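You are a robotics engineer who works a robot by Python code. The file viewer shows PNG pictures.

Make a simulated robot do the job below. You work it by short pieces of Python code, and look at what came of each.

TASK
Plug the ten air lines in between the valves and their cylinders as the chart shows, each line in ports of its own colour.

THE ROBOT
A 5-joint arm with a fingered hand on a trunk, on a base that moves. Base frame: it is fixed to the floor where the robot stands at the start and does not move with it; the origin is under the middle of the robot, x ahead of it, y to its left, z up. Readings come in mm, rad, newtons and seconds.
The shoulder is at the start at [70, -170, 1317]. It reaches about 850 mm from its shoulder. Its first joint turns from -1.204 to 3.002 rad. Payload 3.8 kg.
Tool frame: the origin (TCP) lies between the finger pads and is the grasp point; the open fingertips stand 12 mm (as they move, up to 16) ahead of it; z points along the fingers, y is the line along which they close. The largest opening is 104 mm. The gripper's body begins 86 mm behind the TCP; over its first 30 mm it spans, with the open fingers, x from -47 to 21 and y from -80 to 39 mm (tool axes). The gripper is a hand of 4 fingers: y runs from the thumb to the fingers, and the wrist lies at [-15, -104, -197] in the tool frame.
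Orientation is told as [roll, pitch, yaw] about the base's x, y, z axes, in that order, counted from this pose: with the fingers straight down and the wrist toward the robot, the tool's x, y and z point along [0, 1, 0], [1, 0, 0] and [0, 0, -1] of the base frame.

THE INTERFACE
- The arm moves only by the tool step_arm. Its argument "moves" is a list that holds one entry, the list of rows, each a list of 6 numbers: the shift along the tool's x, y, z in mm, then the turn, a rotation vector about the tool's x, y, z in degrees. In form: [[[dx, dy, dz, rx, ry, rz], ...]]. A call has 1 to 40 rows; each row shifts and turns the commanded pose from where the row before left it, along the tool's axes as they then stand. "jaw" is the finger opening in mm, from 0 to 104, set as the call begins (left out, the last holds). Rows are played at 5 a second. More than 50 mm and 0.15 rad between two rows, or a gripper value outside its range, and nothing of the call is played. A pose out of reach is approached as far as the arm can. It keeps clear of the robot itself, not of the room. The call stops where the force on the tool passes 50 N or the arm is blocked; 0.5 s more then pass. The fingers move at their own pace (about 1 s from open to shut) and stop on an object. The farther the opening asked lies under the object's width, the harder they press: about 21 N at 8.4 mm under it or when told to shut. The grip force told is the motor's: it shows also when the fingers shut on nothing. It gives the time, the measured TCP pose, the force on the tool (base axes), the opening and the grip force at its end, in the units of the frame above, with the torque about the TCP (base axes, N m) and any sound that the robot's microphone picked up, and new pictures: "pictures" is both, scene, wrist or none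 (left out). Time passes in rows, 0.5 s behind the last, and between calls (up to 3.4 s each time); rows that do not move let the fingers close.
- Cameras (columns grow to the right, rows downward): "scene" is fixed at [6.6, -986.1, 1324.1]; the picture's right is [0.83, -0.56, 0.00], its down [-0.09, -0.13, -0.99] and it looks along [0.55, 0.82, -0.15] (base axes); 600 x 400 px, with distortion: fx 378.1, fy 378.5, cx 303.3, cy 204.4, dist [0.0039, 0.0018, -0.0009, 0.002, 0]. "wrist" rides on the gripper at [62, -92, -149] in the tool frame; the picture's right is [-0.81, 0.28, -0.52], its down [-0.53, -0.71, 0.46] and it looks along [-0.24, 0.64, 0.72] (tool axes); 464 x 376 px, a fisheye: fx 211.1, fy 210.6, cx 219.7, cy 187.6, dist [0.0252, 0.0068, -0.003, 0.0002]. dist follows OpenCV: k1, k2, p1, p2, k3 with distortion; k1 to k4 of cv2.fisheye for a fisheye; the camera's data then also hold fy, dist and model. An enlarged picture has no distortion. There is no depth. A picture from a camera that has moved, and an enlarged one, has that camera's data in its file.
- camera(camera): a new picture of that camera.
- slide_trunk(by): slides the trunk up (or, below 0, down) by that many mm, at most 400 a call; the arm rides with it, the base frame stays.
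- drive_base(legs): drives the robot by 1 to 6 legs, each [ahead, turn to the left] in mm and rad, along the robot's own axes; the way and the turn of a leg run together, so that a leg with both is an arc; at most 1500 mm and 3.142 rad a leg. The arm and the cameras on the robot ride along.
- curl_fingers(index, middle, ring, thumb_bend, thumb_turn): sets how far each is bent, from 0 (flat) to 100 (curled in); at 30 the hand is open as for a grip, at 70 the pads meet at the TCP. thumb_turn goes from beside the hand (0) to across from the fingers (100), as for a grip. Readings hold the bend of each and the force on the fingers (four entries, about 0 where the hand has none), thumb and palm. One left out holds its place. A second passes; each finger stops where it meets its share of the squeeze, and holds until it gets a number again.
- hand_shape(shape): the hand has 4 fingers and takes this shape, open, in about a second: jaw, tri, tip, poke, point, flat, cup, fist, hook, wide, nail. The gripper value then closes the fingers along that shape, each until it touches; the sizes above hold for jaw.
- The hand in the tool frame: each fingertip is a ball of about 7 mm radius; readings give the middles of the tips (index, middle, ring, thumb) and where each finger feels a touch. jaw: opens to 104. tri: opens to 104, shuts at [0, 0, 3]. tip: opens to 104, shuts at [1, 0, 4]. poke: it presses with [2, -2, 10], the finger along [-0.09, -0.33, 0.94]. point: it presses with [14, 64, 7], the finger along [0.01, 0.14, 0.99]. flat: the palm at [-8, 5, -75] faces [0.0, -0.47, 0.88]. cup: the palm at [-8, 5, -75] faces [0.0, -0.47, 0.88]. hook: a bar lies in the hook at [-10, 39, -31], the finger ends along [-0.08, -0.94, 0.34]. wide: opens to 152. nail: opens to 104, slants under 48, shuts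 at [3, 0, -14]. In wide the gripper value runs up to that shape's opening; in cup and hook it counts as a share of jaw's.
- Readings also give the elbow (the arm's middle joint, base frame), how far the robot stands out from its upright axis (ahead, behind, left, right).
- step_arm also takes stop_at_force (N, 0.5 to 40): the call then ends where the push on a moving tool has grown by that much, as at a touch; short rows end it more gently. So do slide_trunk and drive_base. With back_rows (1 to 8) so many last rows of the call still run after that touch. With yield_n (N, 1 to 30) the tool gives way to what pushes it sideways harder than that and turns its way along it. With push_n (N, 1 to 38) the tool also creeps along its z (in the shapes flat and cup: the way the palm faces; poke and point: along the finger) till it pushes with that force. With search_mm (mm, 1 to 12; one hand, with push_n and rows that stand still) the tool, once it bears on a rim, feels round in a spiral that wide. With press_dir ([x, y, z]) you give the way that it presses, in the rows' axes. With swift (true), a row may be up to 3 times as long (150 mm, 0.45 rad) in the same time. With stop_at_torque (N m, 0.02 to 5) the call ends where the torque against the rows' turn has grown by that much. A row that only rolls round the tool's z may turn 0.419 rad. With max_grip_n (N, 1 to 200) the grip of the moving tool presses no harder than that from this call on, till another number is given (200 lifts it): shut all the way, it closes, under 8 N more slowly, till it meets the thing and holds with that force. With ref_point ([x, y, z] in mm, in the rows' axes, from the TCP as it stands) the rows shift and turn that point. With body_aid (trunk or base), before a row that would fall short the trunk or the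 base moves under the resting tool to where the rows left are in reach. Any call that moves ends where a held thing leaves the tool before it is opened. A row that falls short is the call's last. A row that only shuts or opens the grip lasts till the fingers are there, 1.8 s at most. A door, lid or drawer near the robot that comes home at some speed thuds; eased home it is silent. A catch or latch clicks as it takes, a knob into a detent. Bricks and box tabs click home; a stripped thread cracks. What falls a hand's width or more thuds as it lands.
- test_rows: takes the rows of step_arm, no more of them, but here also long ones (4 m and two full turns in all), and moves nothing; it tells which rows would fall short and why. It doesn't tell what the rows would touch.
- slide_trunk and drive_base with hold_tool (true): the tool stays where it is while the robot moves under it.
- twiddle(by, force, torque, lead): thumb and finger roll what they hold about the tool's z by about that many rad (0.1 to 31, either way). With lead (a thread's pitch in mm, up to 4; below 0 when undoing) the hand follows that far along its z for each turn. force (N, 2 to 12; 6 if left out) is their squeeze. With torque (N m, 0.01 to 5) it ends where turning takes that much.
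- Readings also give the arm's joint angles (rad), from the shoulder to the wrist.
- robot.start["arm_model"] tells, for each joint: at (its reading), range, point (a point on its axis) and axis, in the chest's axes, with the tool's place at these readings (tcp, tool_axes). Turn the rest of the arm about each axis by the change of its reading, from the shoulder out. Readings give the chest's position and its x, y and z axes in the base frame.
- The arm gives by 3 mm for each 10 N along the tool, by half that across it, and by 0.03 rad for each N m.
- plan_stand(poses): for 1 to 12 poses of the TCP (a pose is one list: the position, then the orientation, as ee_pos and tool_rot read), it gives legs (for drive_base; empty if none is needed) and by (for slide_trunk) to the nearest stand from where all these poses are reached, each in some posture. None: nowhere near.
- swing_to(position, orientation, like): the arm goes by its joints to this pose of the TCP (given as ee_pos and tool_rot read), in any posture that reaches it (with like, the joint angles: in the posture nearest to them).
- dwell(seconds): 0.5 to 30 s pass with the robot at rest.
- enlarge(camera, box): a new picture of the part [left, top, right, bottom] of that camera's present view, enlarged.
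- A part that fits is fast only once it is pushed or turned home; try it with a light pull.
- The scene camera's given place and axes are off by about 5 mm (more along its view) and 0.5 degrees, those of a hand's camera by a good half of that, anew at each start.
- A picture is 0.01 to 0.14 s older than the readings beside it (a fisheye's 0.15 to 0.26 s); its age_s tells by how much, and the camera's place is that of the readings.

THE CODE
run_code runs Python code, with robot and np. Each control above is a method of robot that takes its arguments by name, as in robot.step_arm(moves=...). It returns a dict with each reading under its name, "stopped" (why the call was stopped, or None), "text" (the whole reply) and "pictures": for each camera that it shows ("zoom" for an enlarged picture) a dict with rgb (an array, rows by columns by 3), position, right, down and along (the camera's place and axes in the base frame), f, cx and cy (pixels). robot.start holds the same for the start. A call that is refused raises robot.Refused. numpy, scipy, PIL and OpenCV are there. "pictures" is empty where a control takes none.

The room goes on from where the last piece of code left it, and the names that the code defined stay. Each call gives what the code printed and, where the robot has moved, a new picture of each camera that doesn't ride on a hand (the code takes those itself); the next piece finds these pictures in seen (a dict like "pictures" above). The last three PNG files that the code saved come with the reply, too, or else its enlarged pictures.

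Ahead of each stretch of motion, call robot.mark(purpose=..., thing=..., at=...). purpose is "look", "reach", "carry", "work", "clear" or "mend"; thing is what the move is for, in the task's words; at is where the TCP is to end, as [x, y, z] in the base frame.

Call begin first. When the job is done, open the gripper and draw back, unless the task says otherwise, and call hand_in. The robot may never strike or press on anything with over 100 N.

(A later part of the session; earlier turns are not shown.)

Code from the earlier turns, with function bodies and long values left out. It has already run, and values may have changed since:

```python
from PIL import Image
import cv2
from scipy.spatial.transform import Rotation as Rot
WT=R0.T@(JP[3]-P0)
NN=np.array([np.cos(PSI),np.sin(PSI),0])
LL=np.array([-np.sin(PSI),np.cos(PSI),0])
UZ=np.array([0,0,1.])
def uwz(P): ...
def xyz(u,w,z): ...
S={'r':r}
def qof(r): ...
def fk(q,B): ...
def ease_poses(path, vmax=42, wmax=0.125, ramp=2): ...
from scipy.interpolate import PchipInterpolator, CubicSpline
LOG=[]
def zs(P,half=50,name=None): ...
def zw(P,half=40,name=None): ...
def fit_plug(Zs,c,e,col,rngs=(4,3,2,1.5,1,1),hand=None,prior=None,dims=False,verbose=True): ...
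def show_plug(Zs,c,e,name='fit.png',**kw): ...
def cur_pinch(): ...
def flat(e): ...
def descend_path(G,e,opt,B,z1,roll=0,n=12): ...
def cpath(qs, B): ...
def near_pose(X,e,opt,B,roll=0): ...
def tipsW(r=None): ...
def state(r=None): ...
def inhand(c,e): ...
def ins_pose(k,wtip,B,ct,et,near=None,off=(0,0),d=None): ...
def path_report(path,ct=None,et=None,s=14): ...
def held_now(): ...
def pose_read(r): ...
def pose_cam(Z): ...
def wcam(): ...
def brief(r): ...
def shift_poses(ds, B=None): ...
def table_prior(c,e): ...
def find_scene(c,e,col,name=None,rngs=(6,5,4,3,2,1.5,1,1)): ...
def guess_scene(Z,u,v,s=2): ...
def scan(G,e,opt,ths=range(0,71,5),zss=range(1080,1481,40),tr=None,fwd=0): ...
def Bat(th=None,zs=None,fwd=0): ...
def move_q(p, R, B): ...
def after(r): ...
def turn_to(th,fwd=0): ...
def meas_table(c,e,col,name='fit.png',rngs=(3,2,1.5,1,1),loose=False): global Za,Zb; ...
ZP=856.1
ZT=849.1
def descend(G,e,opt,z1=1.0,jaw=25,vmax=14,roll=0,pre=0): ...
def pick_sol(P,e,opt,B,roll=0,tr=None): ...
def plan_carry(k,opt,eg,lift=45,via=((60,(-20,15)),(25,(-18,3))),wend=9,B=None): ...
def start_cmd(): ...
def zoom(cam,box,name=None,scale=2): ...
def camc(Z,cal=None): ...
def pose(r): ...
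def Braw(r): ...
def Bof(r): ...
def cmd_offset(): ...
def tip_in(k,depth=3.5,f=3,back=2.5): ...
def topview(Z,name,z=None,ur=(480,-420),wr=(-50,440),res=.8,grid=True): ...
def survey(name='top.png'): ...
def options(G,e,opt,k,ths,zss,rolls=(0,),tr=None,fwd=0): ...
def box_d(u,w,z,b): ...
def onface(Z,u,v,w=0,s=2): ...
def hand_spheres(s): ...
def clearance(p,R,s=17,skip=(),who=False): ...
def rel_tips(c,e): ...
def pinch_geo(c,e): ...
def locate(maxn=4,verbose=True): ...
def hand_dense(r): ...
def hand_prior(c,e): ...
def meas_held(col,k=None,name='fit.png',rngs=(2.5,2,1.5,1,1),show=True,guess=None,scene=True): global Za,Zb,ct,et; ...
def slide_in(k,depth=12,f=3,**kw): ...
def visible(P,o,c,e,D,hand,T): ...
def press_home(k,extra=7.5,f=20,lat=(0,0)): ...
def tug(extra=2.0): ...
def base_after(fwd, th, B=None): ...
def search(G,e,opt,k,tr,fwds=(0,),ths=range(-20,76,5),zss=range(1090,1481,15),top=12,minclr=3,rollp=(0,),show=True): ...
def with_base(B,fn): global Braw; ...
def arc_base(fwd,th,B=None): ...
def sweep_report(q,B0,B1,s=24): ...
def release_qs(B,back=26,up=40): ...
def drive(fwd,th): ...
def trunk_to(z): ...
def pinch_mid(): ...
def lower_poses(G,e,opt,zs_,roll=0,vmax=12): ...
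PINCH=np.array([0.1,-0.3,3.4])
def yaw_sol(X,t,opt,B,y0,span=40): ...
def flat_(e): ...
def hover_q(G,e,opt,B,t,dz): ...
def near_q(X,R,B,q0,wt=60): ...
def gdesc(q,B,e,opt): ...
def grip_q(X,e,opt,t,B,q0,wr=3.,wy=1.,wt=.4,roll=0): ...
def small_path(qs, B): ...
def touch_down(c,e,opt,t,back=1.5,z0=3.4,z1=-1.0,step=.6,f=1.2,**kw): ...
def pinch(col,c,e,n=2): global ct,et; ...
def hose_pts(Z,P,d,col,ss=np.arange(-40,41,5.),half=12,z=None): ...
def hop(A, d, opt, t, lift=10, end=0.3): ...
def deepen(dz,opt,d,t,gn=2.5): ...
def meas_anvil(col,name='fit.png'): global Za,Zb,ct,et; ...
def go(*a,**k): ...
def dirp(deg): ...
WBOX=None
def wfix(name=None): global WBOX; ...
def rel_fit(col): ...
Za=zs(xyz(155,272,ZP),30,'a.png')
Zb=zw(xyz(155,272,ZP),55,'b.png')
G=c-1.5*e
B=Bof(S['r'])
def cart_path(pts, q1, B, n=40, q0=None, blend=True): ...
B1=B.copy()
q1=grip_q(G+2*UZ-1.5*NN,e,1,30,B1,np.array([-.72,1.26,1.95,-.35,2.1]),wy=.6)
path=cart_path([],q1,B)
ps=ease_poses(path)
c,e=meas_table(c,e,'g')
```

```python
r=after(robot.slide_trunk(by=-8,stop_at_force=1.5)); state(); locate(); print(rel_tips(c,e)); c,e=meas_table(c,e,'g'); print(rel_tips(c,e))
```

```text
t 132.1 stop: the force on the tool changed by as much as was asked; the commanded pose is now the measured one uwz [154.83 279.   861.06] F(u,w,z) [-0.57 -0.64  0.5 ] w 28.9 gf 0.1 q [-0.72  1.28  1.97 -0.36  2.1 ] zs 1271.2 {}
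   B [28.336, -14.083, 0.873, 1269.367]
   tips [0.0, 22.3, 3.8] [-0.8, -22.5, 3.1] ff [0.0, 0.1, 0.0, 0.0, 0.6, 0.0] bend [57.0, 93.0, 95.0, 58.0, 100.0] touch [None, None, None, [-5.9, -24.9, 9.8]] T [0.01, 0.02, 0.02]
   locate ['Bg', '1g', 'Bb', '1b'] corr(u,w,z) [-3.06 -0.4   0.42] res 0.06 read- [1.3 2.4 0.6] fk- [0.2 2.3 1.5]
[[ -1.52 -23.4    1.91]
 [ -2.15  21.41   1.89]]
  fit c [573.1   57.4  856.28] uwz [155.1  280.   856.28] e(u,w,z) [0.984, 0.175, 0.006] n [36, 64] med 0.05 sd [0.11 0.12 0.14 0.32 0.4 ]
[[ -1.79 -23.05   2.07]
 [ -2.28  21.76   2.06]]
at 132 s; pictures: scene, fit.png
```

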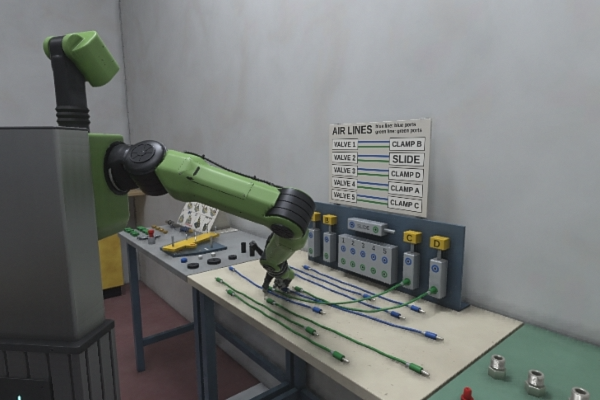

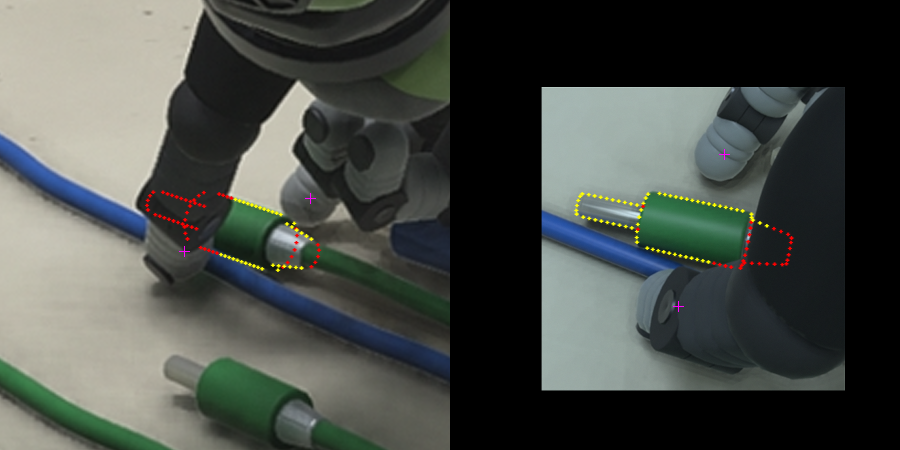

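```python
ct,et=inhand(c,e)
r=robot.step_arm(moves=[[[0,0,0,0,0,0]]*2],jaw=0,max_grip_n=200,pictures='wrist'); S['r']=r; LOG.append(r); brief(r); state(); locate(); c,e=meas_anvil('g'); Zr0=rel_fit('g')
```

```text
t 133.0 stop: None uwz [154.78 279.29 861.47] F(u,w,z) [-0.86  0.4   2.  ] w 9.4 gf 0.1 q [-0.72  1.28  1.97 -0.36  2.1 ] zs 1271.3 {}
   tips [0.1, 11.3, 4.7] [0.3, -15.5, 4.3] ff [1.2, 0.0, 0.0, 0.0, 2.4, 0.0] bend [64.0, 93.0, 95.0, 65.0, 100.0] touch [[-0.1, 6.5, 5.6], None, None, [-5.0, -18.4, 11.4]] T [-0.02, 0.1, 0.0]
   locate ['Bg', '1g', 'Bb', '1b'] corr(u,w,z) [-2.53 -0.5  -0.21] res 0.09 read- [1.3 2.  1.3] fk- [-0.   1.7  1.9]
  fit c [578.86  59.34 855.65] uwz [156.4  274.05 855.65] e(u,w,z) [0.916, 0.398, 0.043] n [15, 41] med 0.19 sd [0.39 0.41 0.4  0.78 0.56]
   s,y,d [1.08 7.34 1.91] tilt 31.1
   rel: t 133.0 d -3.34 s 2.24 tilt 41.7 yaw -1.7
at 133 s; pictures: scene, fit.png
```

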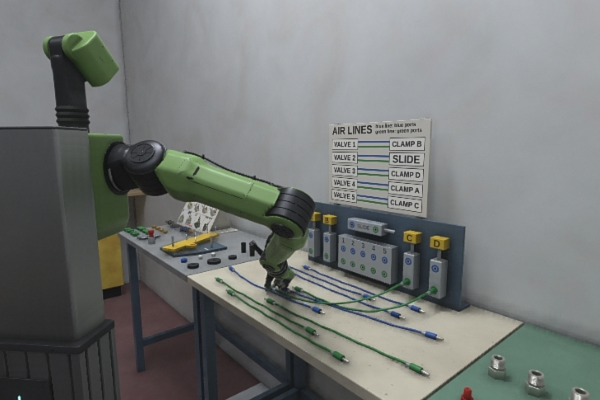

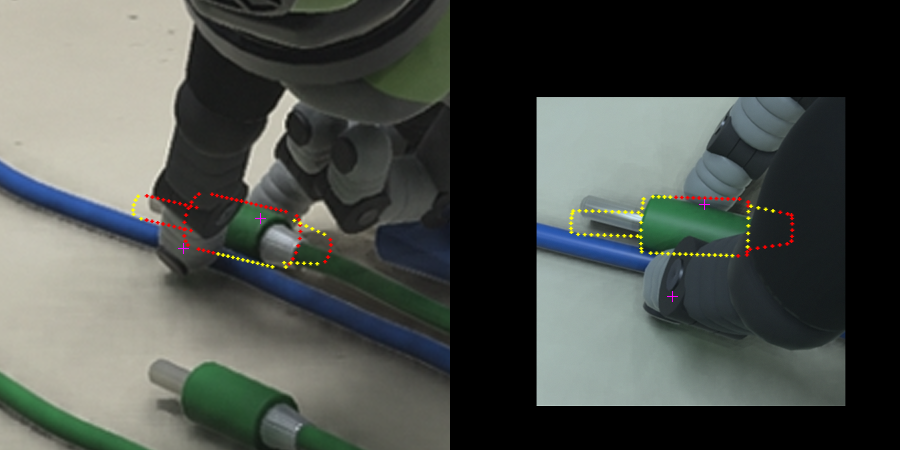

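```python
def still(n=1,**kw):
    r=robot.step_arm(moves=[[[0,0,0,0,0,0]]*n],pictures='wrist',**kw); S['r']=r; LOG.append(r); brief(r); state(); return r
r=still(); locate(); p,R=pose(r); et=np.array([np.cos(.6),0,np.sin(.6)]); ct=PINCH+1.5*et; c,e=meas_anvil('g'); Zr0=rel_fit('g')
```

```text
t 134.2 stop: None uwz [154.23 278.07 860.69] F(u,w,z) [-0.28  0.23  4.2 ] w 2.2 gf 21.1 q [-0.72  1.28  1.97 -0.36  2.1 ] zs 1271.2 {}
   tips [1.0, 12.5, 4.9] [0.8, -9.1, 4.2] ff [20.7, 0.1, 0.0, 0.1, 15.2, 0.0] bend [64.0, 96.0, 98.0, 70.0, 100.0] touch [[1.0, 9.9, 5.2], None, None, [0.4, -3.5, 3.8]] T [-0.02, 0.01, 0.03]
   locate ['Bg', '1g', 'Bb', '1b'] corr(u,w,z) [-1.56  0.37  0.99] res 0.09 read- [-0.1  1.1  1.8] fk- [-0.6  1.9  2. ]
  fit c [576.02  58.37 857.5 ] uwz [155.74 276.99 857.5 ] e(u,w,z) [0.992, 0.125, -0.005] n [26, 40] med 0.05 sd [0.16 0.15 0.18 0.28 0.27]
   s,y,d [0.24 0.38 0.82] tilt 35.0
   rel: t 134.2 d -2.31 s 0.2 tilt 36.2 yaw 3.2
at 134 s; pictures: scene, fit.png
```

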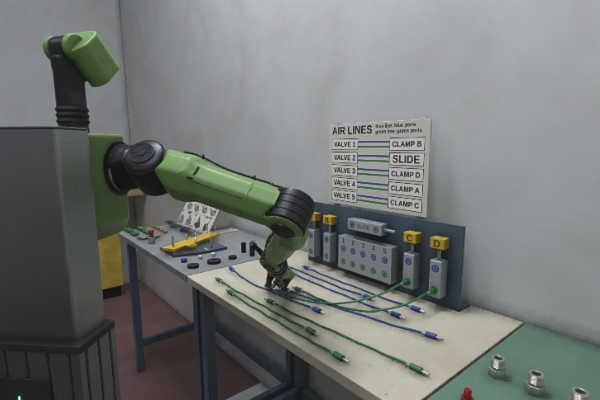

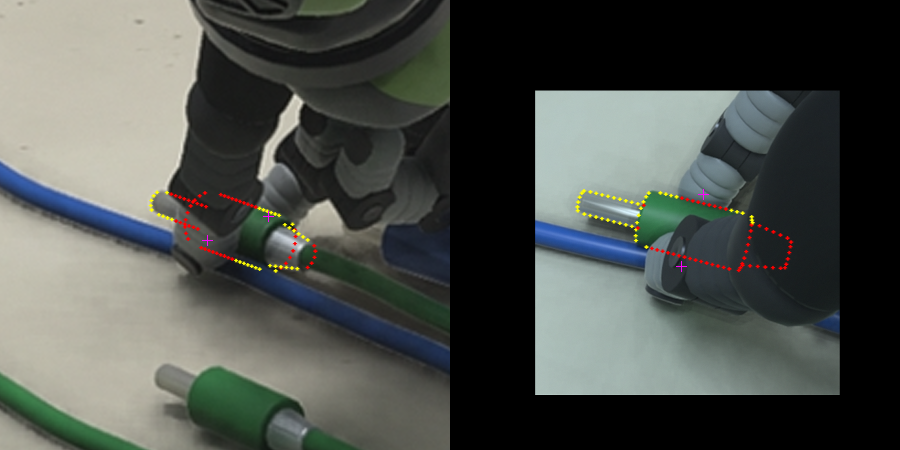

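```python
robot.mark(purpose='carry',thing='green air line to valve 5',at=[float(x) for x in xyz(-92,12,906.4)])
B=Bof(S['r']); Pa=cur_pinch(); q=qof(S['r']); Ra=pose(S['r'])[1]; qs=[]
for h,w in ((4,0),(12,-2),(22,-8),(28,-14)): q=near_q(Pa+h*UZ-w*NN,Ra,B,q); qs.append(q)
print(q,gdesc(q,B,flat_(e),1))
r=go(small_path(qs,B)); state(); locate(); c,e=meas_anvil('g'); Zr0=rel_fit('g')
```

```text
[-0.72  1.4   2.11 -0.69  2.21] {'yaw': -4.9, 'roll': 3.1, 't': 27.8}
t 135.5 stop: None uwz [154.85 265.56 888.66] F(u,w,z) [ 0.59 -0.16  0.  ] w 3.2 gf 9.2 q [-0.72  1.38  2.11 -0.69  2.19] zs 1272.3 {}
   err(u,w,z) [ 1.98  0.65 -0.93] deg [ 0.07 -0.19  0.09] 4 rows
   tips [1.5, 13.8, 5.0] [-0.5, -8.9, 3.7] ff [10.8, 0.0, 0.0, 0.0, 11.2, 0.0] bend [63.0, 100.0, 100.0, 70.0, 100.0] touch [[-0.6, 9.8, 5.1], None, None, [0.4, -4.8, 4.5]] T [-0.01, -0.01, -0.02]
   locate ['Bg', 'Bb', '1b', '1g'] corr(u,w,z) [-2.26  0.26  0.73] res 0.06 read- [0.2 1.2 1.6] fk- [-0.1  2.3  1.6]
  fit c [589.52  58.74 884.22] uwz [154.64 263.52 884.22] e(u,w,z) [0.993, 0.077, -0.093] n [35, 47] med 0.03 sd [0.17 0.11 0.16 0.38 0.45]
   s,y,d [ 0.21 -0.26  1.62] tilt 33.0
   rel: t 135.5 d -1.64 s 0.57 tilt 34.7 yaw -0.8
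at 136 s; pictures: scene, fit.png
```

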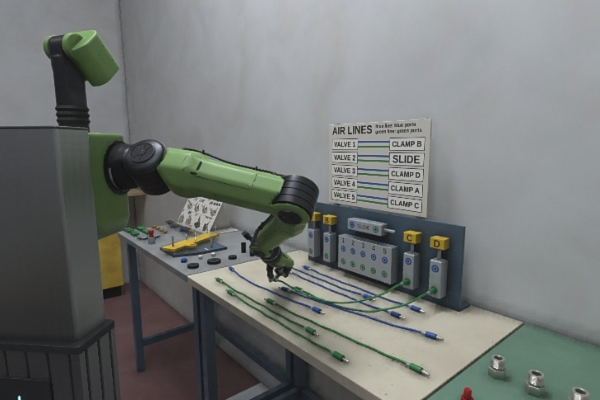

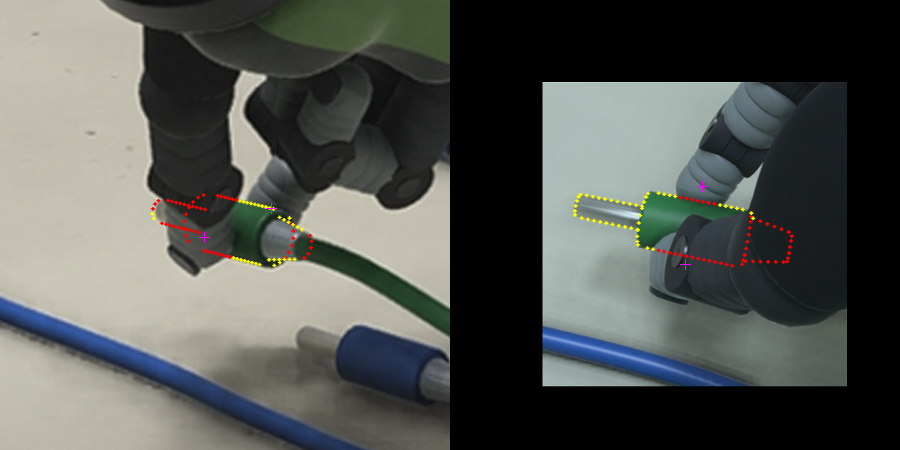

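```python
def plan_A(k,mids=(),via=((90,(35,14)),(32,(3,3))),wend=7,B=None,off=(0,0)):
    B=B or Bof(S['r']); qs=[qof(S['r'])]+list(mids)+[ins_pose(k,w,B,ct,et,off=(o[0]+off[0],o[1]+off[1]))[1] for w,o in via]+[ins_pose(k,wend,B,ct,et,off=off)[1]]
    path=cpath(qs,B); path_report(path,ct,et); print(np.round(qs,2)); return path
path=plan_A('5g'); ps=ease_poses(path,vmax=47,wmax=.14); print(len(ps)); print([np.round(uwz(p+R@PINCH)).tolist() for p,R in ps])
B=Bof(S['r']); x=ins_pose('5g',-18,B,ct,et); print(np.degrees(x[0]),x[1],clearance(x[2],x[3],14))
```

```text
[[185, 266, 881], [126, 186, 901], [63, 145, 914], [14, 128, 918], [-20, 118, 916], [-43, 104, 916], [-62, 83, 922], [-83, 43, 911]]
min clr wall 30 table 44 plugs 60 tip w min 7 z min 881
[[-0.72  1.38  2.11 -0.69  2.19]
 [-0.01  0.95  1.64 -1.83  2.45]
 [ 0.13  0.94  1.35 -1.61  2.35]
 [ 0.23  0.93  1.21 -1.51  2.3 ]]
16
[[150.0, 259.0, 888.0], [141.0, 245.0, 891.0], [125.0, 226.0, 897.0], [108.0, 209.0, 902.0], [90.0, 194.0, 907.0], [71.0, 182.0, 912.0], [51.0, 173.0, 916.0], [32.0, 165.0, 918.0], [13.0, 160.0, 920.0], [-5.0, 155.0, 920.0], [-22.0, 150.0, 919.0], [-37.0, 141.0, 918.0], [-55.0, 121.0, 923.0], [-77.0, 81.0, 915.0], [-89.0, 53.0, 911.0], [-89.0, 38.0, 909.0]]
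-0.5969433724751988 [ 0.35  0.91  1.05 -1.42  2.24] (5.463382976607013, 65.11151438463105, 50.90097450739813)
at 136 s; pictures: none, as the robot has not moved
```

```python
ps=ease_poses(path,vmax=75,wmax=.24); print(len(ps))
r=go(ps,swift=True); state(); locate(); Zr1=rel_fit('g'); c,e=meas_held('g','5g',scene=False)
```

```text
11
t 138.6 stop: None uwz [-91.21  43.41 907.46] F(u,w,z) [ 0.7  -0.08  0.5 ] w 2.9 gf 9.2 q [ 0.22  0.93  1.2  -1.5   2.3 ] zs 1272.3 {}
   err(u,w,z) [-1.8   3.32 -4.07] deg [ 0.1  -0.03 -0.2 ] 11 rows
   tips [1.3, 15.0, 4.8] [0.4, -8.0, 2.7] ff [15.0, 0.1, 0.0, 0.1, 14.5, 0.0] bend [63.0, 100.0, 100.0, 70.0, 100.0] touch [[1.1, 9.7, 5.6], None, None, [0.3, -3.0, 4.4]] T [0.02, 0.01, -0.01]
   locate ['Sg', '3b', '4b', '2b'] corr(u,w,z) [ 0.7  -0.87  0.16] res 0.04 read- [ 2.2 -0.2  2.1] fk- [1.7 0.7 1.6]
   rel: t 138.6 d -0.47 s -0.53 tilt 27.7 yaw -0.0
  fit c [ 838.3  -164.04  918.19] uwz [-93.98  40.56 918.19] e(u,w,z) [0.047, -0.998, -0.048] n [2, 4] med 0.05 sd [0.3  0.32 5.7  0.67 6.45]
   tilt 24.8 off-axis deg 8.3 pinch s,y,d [  1.14   0.39 -12.94] TIP both [-0.61  9.92 10.29] wrist only [-1.45  9.93  7.68]
at 141 s; pictures: scene, fit.png
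```

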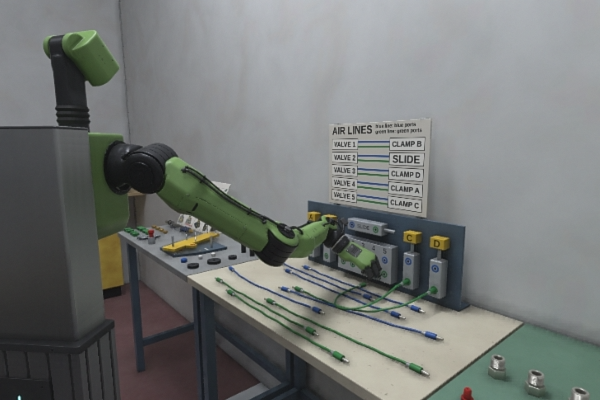

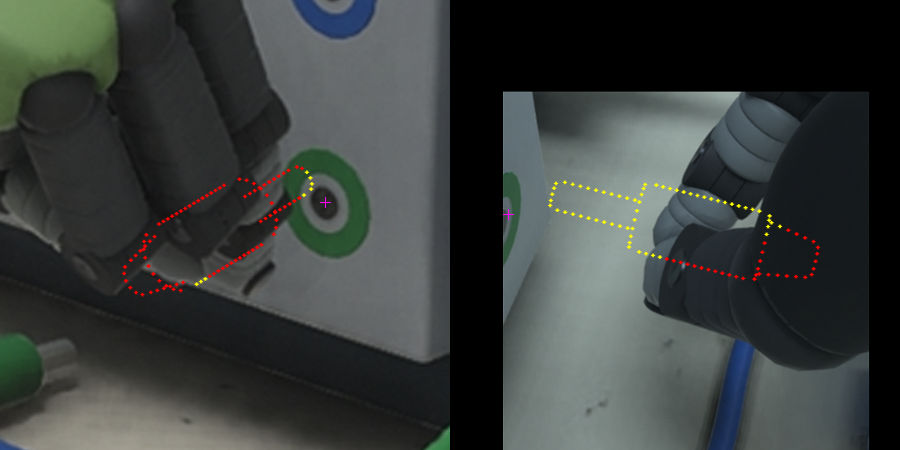

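```python
for x in LOG:
    t_=x.get('touch')
    if t_:
        ft=np.array(x['fingertips']); o=[]
        for i in (0,3):
            if t_[i] is not None: o.append(('idx' if i==0 else 'th',np.round(np.array(t_[i])-ft[i],1).tolist()))
        R=pose(x)[1]; print(x['clock'],x.get('shape'),'w',x['gripper_width'],'gf',x['grasp_force'],'ff',x['finger forces'][0],x['finger forces'][4],'dist',round(np.linalg.norm(ft[0]-ft[3]),1),'down',np.round(-R[2],2),o)
Zs=survey(); Za=zs(xyz(-40,70,ZP),50,'a.png')
```

```text
10.5 tip w 23.3 gf 5.8 ff 1.7 1.3 dist 25.6 down [0.65 0.   0.76] [('idx', [0.9, -3.2, 1.5]), ('th', [0.4, 6.1, 2.0])]
11.3 tip w 23.3 gf 0.5 ff 4.0 2.2 dist 34.5 down [ 0.64 -0.    0.77] [('idx', [3.6, 1.5, 8.8]), ('th', [1.7, -3.1, 10.1])]
12.6 tip w 14.2 gf 20.8 ff 22.2 17.0 dist 23.1 down [ 0.64 -0.    0.77] [('idx', [-0.4, -2.9, 2.1]), ('th', [-0.3, 5.1, 2.4])]
17.3 tip w 11.5 gf 9.2 ff 8.1 7.7 dist 24.1 down [0.01 1.   0.02] [('idx', [0.5, -5.0, 0.2]), ('th', [2.3, 4.7, 1.7])]
19.3 tip w 11.6 gf 9.5 ff 7.2 7.0 dist 24.1 down [-0.01  1.   -0.01] [('idx', [0.7, -5.4, 0.0]), ('th', [2.1, 5.7, 1.6])]
21.3 tip w 11.6 gf 9.6 ff 7.0 6.8 dist 22.8 down [-0.    1.   -0.01] [('idx', [1.5, -5.4, 0.0]), ('th', [1.9, 4.5, 1.8])]
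24.1 tip w 11.1 gf 21.0 ff 17.0 19.9 dist 21.7 down [0.01 1.   0.  ] [('idx', [0.7, -3.1, 0.7]), ('th', [1.7, 4.0, 2.0])]
26.1 tip w 12.1 gf 20.8 ff 17.4 22.1 dist 22.2 down [0.02 1.   0.01] [('idx', [0.5, -5.7, 1.8]), ('th', [0.4, 5.0, 1.0])]
27.1 tip w 11.9 gf 21.3 ff 15.2 17.0 dist 21.3 down [0.02 1.   0.01] [('idx', [0.6, -5.1, 1.6]), ('th', [1.5, 3.5, 2.1])]
28.4 tip w 7.6 gf 4.8 ff 1.4 5.2 dist 13.8 down [0.02 1.   0.01] [('idx', [0.8, -5.8, 1.2]), ('th', [3.9, 1.1, 7.6])]
45.3 tip w 25.8 gf 7.3 ff 8.7 5.7 dist 24.4 down [ 0.59 -0.    0.81] [('idx', [1.0, -3.1, 4.4]), ('th', [0.8, 5.1, 1.0])]
46.7 tip w 15.7 gf 11.9 ff 12.0 8.4 dist 24.6 down [ 0.59 -0.    0.81] [('idx', [1.0, -2.8, 2.4]), ('th', [-0.9, 5.5, 1.0])]
51.7 tip w 7.5 gf 5.0 ff 4.5 4.2 dist 24.2 down [0.14 0.96 0.25] [('idx', [0.4, -5.2, 1.5]), ('th', [0.6, 6.5, 1.9])]
53.5 tip w 9.7 gf 8.2 ff 5.4 5.1 dist 22.9 down [0.16 0.95 0.27] [('idx', [0.7, -3.7, -0.3]), ('th', [1.8, 6.2, 0.9])]
70.1 tip w 8.7 gf 8.4 ff 6.9 6.7 dist 24.0 down [-0.61  0.01  0.79] [('idx', [0.0, -5.2, -0.2]), ('th', [-2.6, 5.0, 0.8])]
71.2 tip w 12.2 gf 1.4 ff 4.1 1.6 dist 26.9 down [-0.61  0.02  0.79] [('idx', [-3.9, -2.1, 4.7]), ('th', [-1.4, 7.3, 1.1])]
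72.7 tip w 9.3 gf 3.2 ff 4.7 3.5 dist 26.9 down [-0.61  0.02  0.79] [('idx', [-3.1, -4.1, 2.9]), ('th', [-1.6, 6.4, 0.7])]
75.0 tip w 8.1 gf 3.8 ff 3.8 3.7 dist 24.9 down [-0.65 -0.2   0.73] [('idx', [0.9, -4.3, 1.3]), ('th', [-2.1, 5.3, 1.7])]
76.5 tip w 8.1 gf 4.3 ff 3.8 3.8 dist 25.2 down [-0.65 -0.19  0.73] [('idx', [0.0, -5.7, 1.7]), ('th', [-0.8, 6.3, 0.2])]
83.7 tip w 8.1 gf 20.4 ff 18.9 19.3 dist 23.3 down [-0.62  0.02  0.78] [('idx', [0.4, -4.1, -0.5]), ('th', [-0.8, 4.6, 0.7])]
85.8 tip w 8.0 gf 21.1 ff 18.9 19.3 dist 23.3 down [-0.7  -0.15  0.7 ] [('idx', [0.2, -4.1, -0.6]), ('th', [0.5, 4.7, 1.5])]
88.2 tip w 7.4 gf 21.0 ff 19.2 20.9 dist 23.8 down [-0.7  -0.13  0.7 ] [('idx', [1.0, -4.2, 0.1]), ('th', [-0.6, 5.9, 0.3])]
90.0 tip w 8.3 gf 20.7 ff 20.2 22.6 dist 22.1 down [-0.7  -0.09  0.71] [('idx', [0.3, -3.3, 0.4]), ('th', [0.6, 3.6, 1.1])]
91.0 tip w 8.3 gf 21.1 ff 20.3 20.3 dist 21.9 down [-0.7  -0.1   0.71] [('idx', [1.2, -4.4, -0.3]), ('th', [-1.5, 3.0, 0.6])]
91.7 tip w 8.3 gf 21.0 ff 19.6 19.8 dist 23.2 down [-0.7  -0.1   0.71] [('idx', [1.1, -4.2, -0.2]), ('th', [-0.4, 5.0, 0.7])]
104.8 tip w 9.0 gf 9.4 ff 13.5 12.1 dist 24.3 down [ 0.78 -0.    0.63] [('idx', [-0.1, -4.4, 2.9]), ('th', [1.0, 6.4, 0.2])]
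106.9 tip w 8.8 gf 9.8 ff 9.4 9.4 dist 24.3 down [ 0.8  -0.05  0.59] [('idx', [0.3, -4.0, 1.0]), ('th', [1.1, 5.5, 0.6])]
119.0 tip w 24.0 gf 0.1 ff 0.0 0.5 dist 37.3 down [-0.45  0.    0.89] [('th', [-5.3, -1.7, 8.4])]
120.1 tip w 9.8 gf 9.5 ff 12.1 12.7 dist 23.1 down [-0.45  0.    0.89] [('idx', [-3.2, -3.9, 0.7]), ('th', [1.9, 5.6, 1.7])]
122.5 tip w 10.9 gf 11.7 ff 9.5 9.6 dist 22.7 down [-0.59 -0.    0.81] [('idx', [-1.0, -3.8, 0.6]), ('th', [-0.3, 4.6, 1.6])]
123.9 tip w 8.9 gf 3.0 ff 2.5 2.7 dist 24.9 down [-0.59 -0.01  0.81] [('idx', [-1.4, -5.3, 1.8]), ('th', [-1.3, 5.6, 2.5])]
124.9 tip w 8.9 gf 2.5 ff 2.5 2.4 dist 25.6 down [-0.54 -0.    0.84] [('idx', [-1.4, -5.2, 2.4]), ('th', [0.2, 6.0, 1.6])]
127.0 tip w 7.4 gf 3.7 ff 1.6 1.1 dist 15.4 down [-0.45  0.04  0.89] [('idx', [-4.0, -0.1, 6.5]), ('th', [-1.8, 3.2, 5.7])]
132.1 tip w 28.9 gf 0.1 ff 0.0 0.6 dist 44.8 down [-0.57 -0.    0.82] [('th', [-5.1, -2.4, 6.7])]
133.0 tip w 9.4 gf 0.1 ff 1.2 2.4 dist 26.8 down [-0.57 -0.    0.82] [('idx', [-0.2, -4.8, 0.9]), ('th', [-5.3, -2.9, 7.1])]
134.2 tip w 2.2 gf 21.1 ff 20.7 15.2 dist 21.6 down [-0.57 -0.    0.82] [('idx', [0.0, -2.6, 0.3]), ('th', [-0.4, 5.6, -0.4])]
135.5 tip w 3.2 gf 9.2 ff 10.8 11.2 dist 22.8 down [-0.47 -0.06  0.88] [('idx', [-2.1, -4.0, 0.1]), ('th', [0.9, 4.1, 0.8])]
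138.6 tip w 2.9 gf 9.2 ff 15.0 14.5 dist 23.1 down [-0.55 -0.07  0.83] [('idx', [-0.2, -5.3, 0.8]), ('th', [-0.1, 5.0, 1.7])]
at 141 s; pictures: top.png, a.png
```

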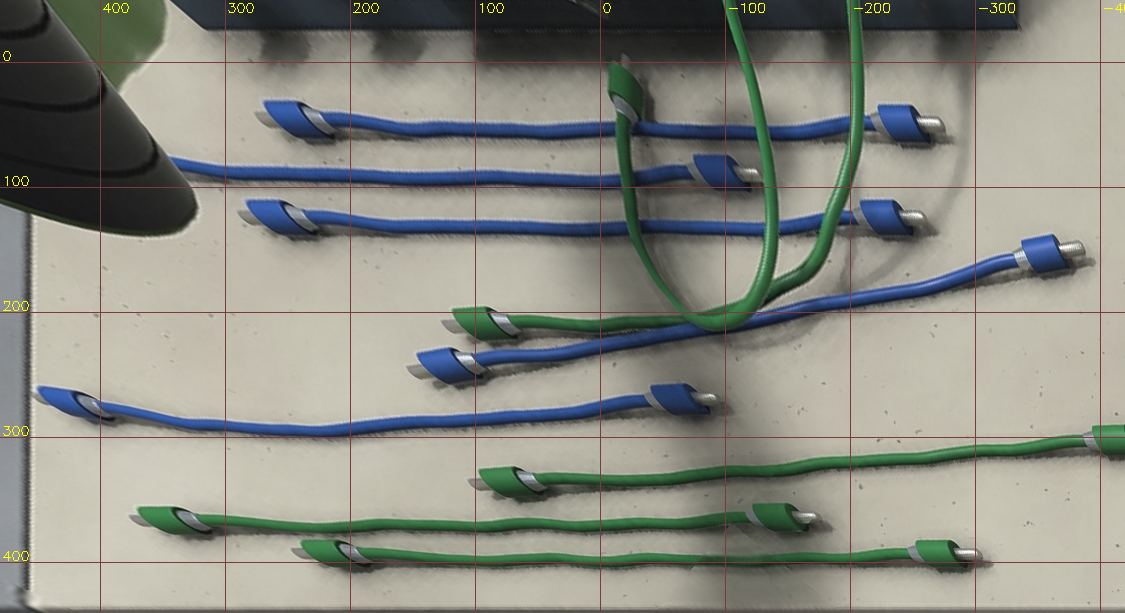

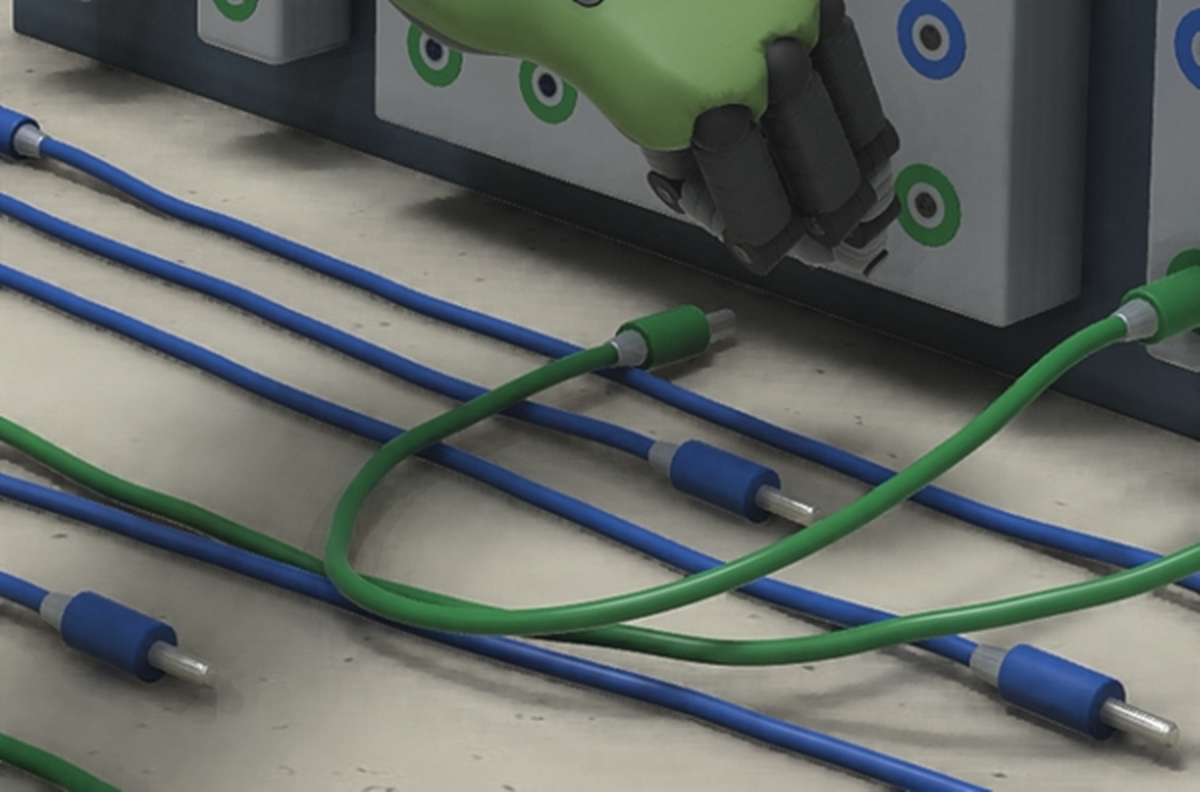

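```python
ims=[]
for x in LOG[-3:]:
    W=x['pictures']['wrist']; a=W['rgb'][WBOX[1]-10:WBOX[3]+10,WBOX[0]-10:WBOX[2]+10]; ims.append(cv2.resize(a,(490,490),interpolation=cv2.INTER_CUBIC)); print(x['clock'],W.get('age_s'))
ims.append(cv2.resize(Zr1['rgb'],(490,490)))
Image.fromarray(np.vstack([np.hstack(ims[:2]),np.hstack(ims[2:])])).save('a.png'); print({k:v for k,v in Zr1.items() if k!='rgb'}.keys())
```

```text
134.2 0.192
135.5 0.195
138.6 0.22
dict_keys(['position', 'right', 'down', 'along', 'f', 'cx', 'cy', 'age_s', 'corr'])
at 141 s; pictures: a.png
```

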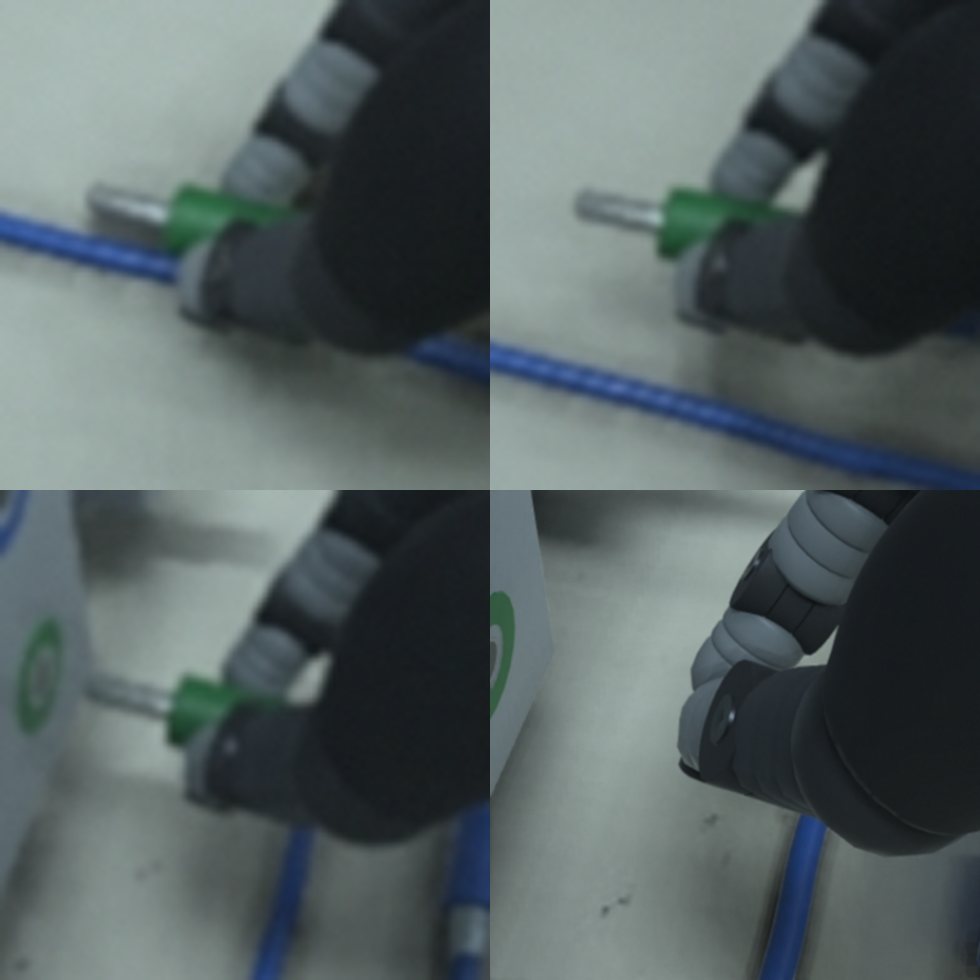

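```python
c,e=xyz(-18,28,ZP+2),dirp(-88)
Za=zs(c); Zb=zw(c,55,'b.png'); hd=hand_dense(S['r'])
c,e=fit_plug([Za,Zb],c,e,'g',hand=hd,rngs=(6,5,4,3,2,1.5,1,1),prior=lambda c,e: np.array([(c[2]-ZP-2)/4,e[2]/.2])); show_plug([Za,Zb],c,e,name='fit.png',size=450,hand=hd,half_mm=55)
```

```text
fit c [843.86 -92.08 855.49] uwz [-23.05  27.18 855.49] e(u,w,z) [0.079, -0.993, -0.084] n [60, 24] med 0.06 sd [0.17 0.15 0.1  0.21 0.18]
at 141 s; pictures: b.png, fit.png
```

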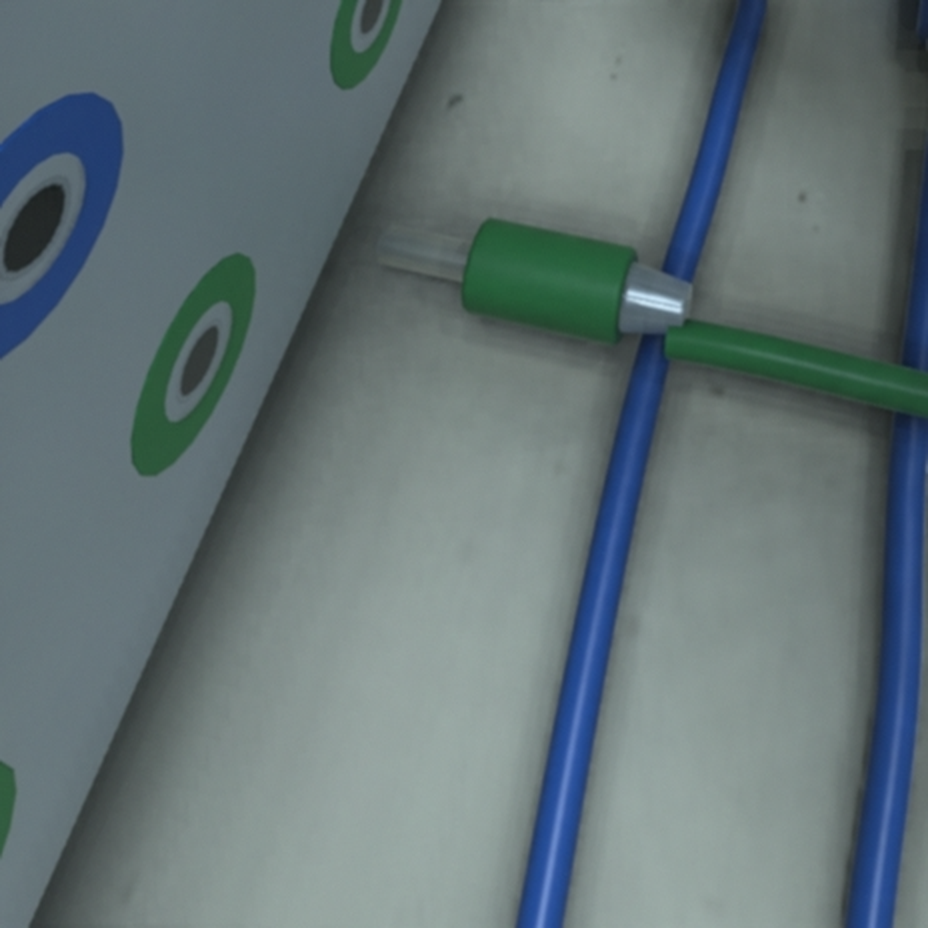

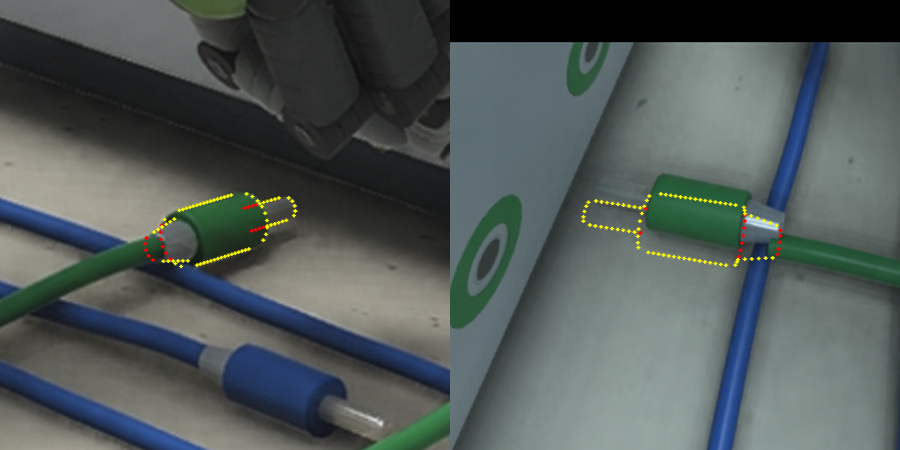

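```python
B=Bof(S['r']); e=dirp(-86); G=xyz(-21,29,ZP)
for dz in (0,-20,20,40):
  B1=B.copy(); B1[3]+=dz
  for t in (25,):
    q=grip_q(G+2*UZ,e,1,t,B1,qof(S['r']),wy=1); p,R=fk(q,B1); a,b=R.T@(G+2*UZ-p),R.T@e
    x=ins_pose('5g',-18,B1,a,b); print(dz,q,gdesc(q,B1,e,1),np.round(clearance(p,R,23)),'ins',round(np.degrees(x[0])),x[1],np.round(clearance(x[2],x[3],14)))
for wr in (3,1,.5):
    q=grip_q(G+2*UZ,e,1,28,B,qof(S['r']),wy=1,wr=wr,wt=1); print(wr,q,gdesc(q,B,e,1))
scan(G+2*UZ,e,1,ths=range(30,66,5),zss=range(1160,1421,30))
```

```text
0 [ 0.4   0.79  1.02 -1.38  2.02] {'yaw': 4.8, 'roll': -1.3, 't': 23.9} [24. 15. 99.] ins -4 [ 0.44  0.9   0.95 -1.4   1.96] [ 4. 65. 47.]
-20 [ 0.4   0.81  1.08 -1.45  2.04] {'yaw': 3.2, 'roll': -0.8, 't': 24.7} [25. 15. 99.] ins -4 [ 0.44  0.92  1.   -1.46  1.98] [ 5. 65. 48.]
20 [ 0.4   0.77  0.95 -1.31  1.99] {'yaw': 6.6, 'roll': -1.8, 't': 23.1} [23. 15. 99.] ins -3 [ 0.44  0.88  0.89 -1.34  1.94] [ 4. 65. 46.]
40 [ 0.41  0.76  0.88 -1.23  1.96] {'yaw': 8.5, 'roll': -2.4, 't': 22.4} [22. 15. 99.] ins -3 [ 0.45  0.87  0.83 -1.26  1.91] [ 4. 65. 45.]
3 [ 0.35  0.8   1.07 -1.36  2.08] {'yaw': 4.9, 'roll': -1.3, 't': 26.9}
1 [ 0.37  0.79  1.05 -1.38  2.13] {'yaw': 1.3, 'roll': -2.9, 't': 27.8}
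0.5 [ 0.38  0.79  1.04 -1.38  2.15] {'yaw': 0.4, 'roll': -3.3, 't': 28.0}
opt 1 zs:  1160  1190  1220  1250  1280  1310  1340  1370  1400
th  50    20/43 23/36     .     .     .     .     .     .     .
th  55        7     7     8 10/42 14/36     .     .     .     .
th  60        .     1     2     4     .    41 16/35     .     .
th  65        .     .     .     .     .     .    43    37     .
at 141 s; pictures: none, as the robot has not moved
```

```python
robot.mark(purpose='mend',thing='green air line to valve 5',at=[float(x) for x in G])
q1=grip_q(G+16*UZ,e,1,27,B,qof(S['r']),wy=1,wr=.7,wt=1); print(q1,gdesc(q1,B,e,1))
path=cart_path([xyz(-40,33,893)],q1,B); path_report(path,s=23)
r=go(ease_poses(path,vmax=25),jaw=23); locate(); c,e=meas_table(G,e,'g',loose=True,rngs=(7,5,4,3,2,1.5,1,1)); print(rel_tips(c,e))
```

```text
[ 0.39  0.8   1.07 -1.43  2.12] {'yaw': 0.5, 'roll': -2.4, 't': 27.0}
min clr wall 22 table 28 plugs 55
t 142.5 stop: None uwz [-18.48  29.36 877.39] F(u,w,z) [-0.16  0.42  0.1 ] w 19.2 gf 0.1 q [ 0.39  0.8   1.08 -1.44  2.11] zs 1272.3 {}
   err(u,w,z) [ 3.07 -1.23  2.32] deg [ 0.02 -0.12  0.35] 6 rows
   locate ['2b', '3b', '1b', '4b'] corr(u,w,z) [-1.69  0.38  0.83] res 0.04 read- [3.1 1.7 1.9] fk- [2.6 2.2 2.2]
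  fit c [842.04 -94.46 856.72] uwz [-25.22  29.25 856.72] e(u,w,z) [0.054, -0.996, -0.069] n [53, 53] med 0.09 sd [0.09 0.06 0.06 0.17 0.17]
[[  0.62 -11.9   18.03]
 [ -0.8   24.24  19.54]]
at 142 s; pictures: scene, fit.png
```

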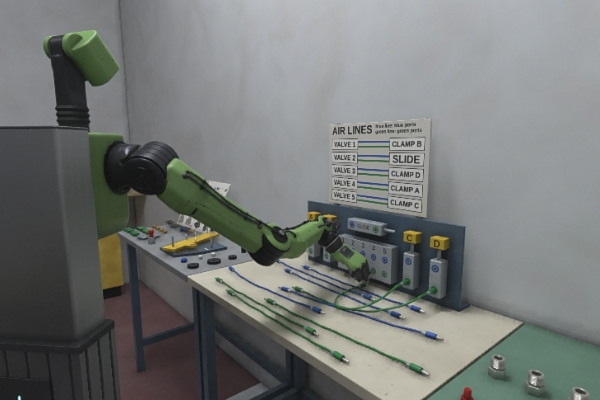

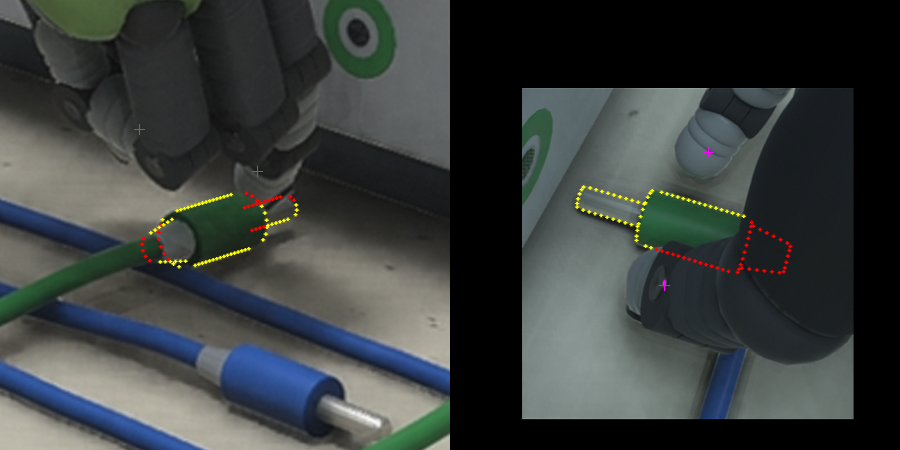

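```python
B=Bof(S['r']); ef=flat_(e); G=c-5*e; q=qof(S['r']); qs=[]
for z in (12,7,4): q=grip_q(G+z*UZ,ef,1,27,B,q,wy=1,wr=.7,wt=1); qs.append(q)
print(gdesc(q,B,ef,1))
r=go(small_path(qs,B),jaw=21); locate(); c,e=meas_table(c,e,'g',loose=True); print(rel_tips(c,e))
```

```text
{'yaw': 0.5, 'roll': -2.6, 't': 26.9}
t 143.6 stop: None uwz [-24.67  35.7  864.23] F(u,w,z) [ 0.64 -0.57 -0.2 ] w 18.2 gf 0.0 q [ 0.38  0.8   1.06 -1.42  2.14] zs 1272.3 {}
   err(u,w,z) [ 1.36 -0.12  0.19] deg [-0.04  0.08  0.  ] 3 rows
   locate ['2b', '3b', '1b', '3g'] corr(u,w,z) [-1.07 -0.03  0.82] res 0.07 read- [ 2.5  1.1 -0.7] fk- [2.1 1.  0.8]
  fit c [841.96 -94.48 856.58] uwz [-25.23  29.33 856.58] e(u,w,z) [0.038, -0.995, -0.093] n [4, 60] med 0.06 sd [0.1  0.11 0.19 0.33 0.57]
[[ -4.19 -17.51   3.96]
 [ -5.89  17.22   5.52]]
at 144 s; pictures: scene, fit.png
```

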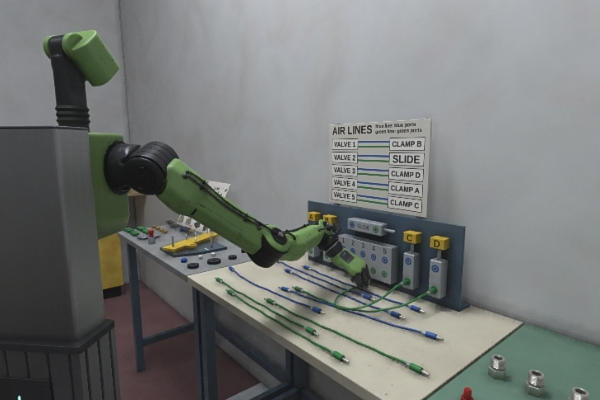

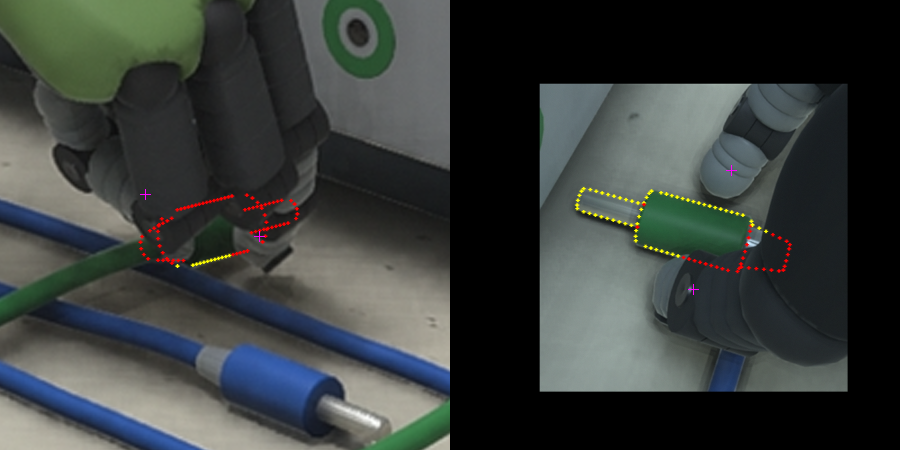

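```python
B=Bof(S['r']); Pa=cur_pinch(); q=qof(S['r']); Ra=pose(S['r'])[1]; qs=[]
for z in np.arange(1.5,6,.6): q=near_q(Pa-z*UZ,Ra,B,q); qs.append(q)
r=go(small_path(qs,B),stop_at_force=2); state(); locate(); print(rel_tips(c,e))
ct,et=inhand(c,e)
r=still(3,jaw=0,max_grip_n=8); locate(); c,e=meas_anvil('g'); print(rel_tips(c,e))
```

```text
t 145.2 stop: stopped in row 6: the force on the tool changed by as much as was asked; the commanded pose now lies on the row's line, as far along as the tool got uwz [-25.06  36.12 860.87] F(u,w,z) [-0.22 -0.18  1.  ] w 21.9 gf 0.1 q [ 0.37  0.79  1.05 -1.41  2.14] zs 1272.3 {}
   err(u,w,z) [0.76 0.51 1.47] deg [-0.14 -0.07 -0.13] 8 rows
   tips [-0.4, 17.6, 3.1] [-0.2, -17.4, 3.5] ff [0.0, 0.0, 0.0, 0.1, 0.0, 0.1] bend [62.0, 93.0, 95.0, 62.0, 100.0] touch None T [0.01, 0.0, -0.02]
   locate ['2b', '3b', '1b', '3g'] corr(u,w,z) [-1.34 -0.87  0.47] res 0.07 read- [1.5 0.7 0.2] fk- [2.1 1.7 2. ]
[[ -4.48 -18.36   0.62]
 [ -5.16  16.61   1.87]]
t 146.9 stop: None uwz [-24.56  35.73 862.02] F(u,w,z) [0.11 0.99 0.  ] w 9.1 gf 8.0 q [ 0.37  0.79  1.05 -1.41  2.14] zs 1272.3 {}
   tips [1.4, 12.4, 4.5] [0.3, -12.2, 2.7] ff [7.7, 0.1, 0.0, 0.0, 7.8, 0.0] bend [65.0, 98.0, 100.0, 67.0, 100.0] touch [[-0.1, 7.8, 5.2], None, None, [-1.0, -5.3, 4.0]] T [0.01, 0.0, -0.01]
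   locate ['2b', '3b', '1b', '3g'] corr(u,w,z) [-1.33 -0.32 -0.1 ] res 0.05 read- [1.  1.7 1.5] fk- [2.  1.6 2.1]
  fit c [842.36 -95.23 856.55] uwz [-26.02  29.01 856.55] e(u,w,z) [0.047, -0.996, -0.076] n [3, 54] med 0.06 sd [0.2  0.29 0.57 0.37 0.63]
   s,y,d [-4.18  0.57  2.21] tilt 31.1
[[ -2.99 -11.77   1.21]
 [ -5.37  12.72   3.26]]
at 147 s; pictures: scene, fit.png
```

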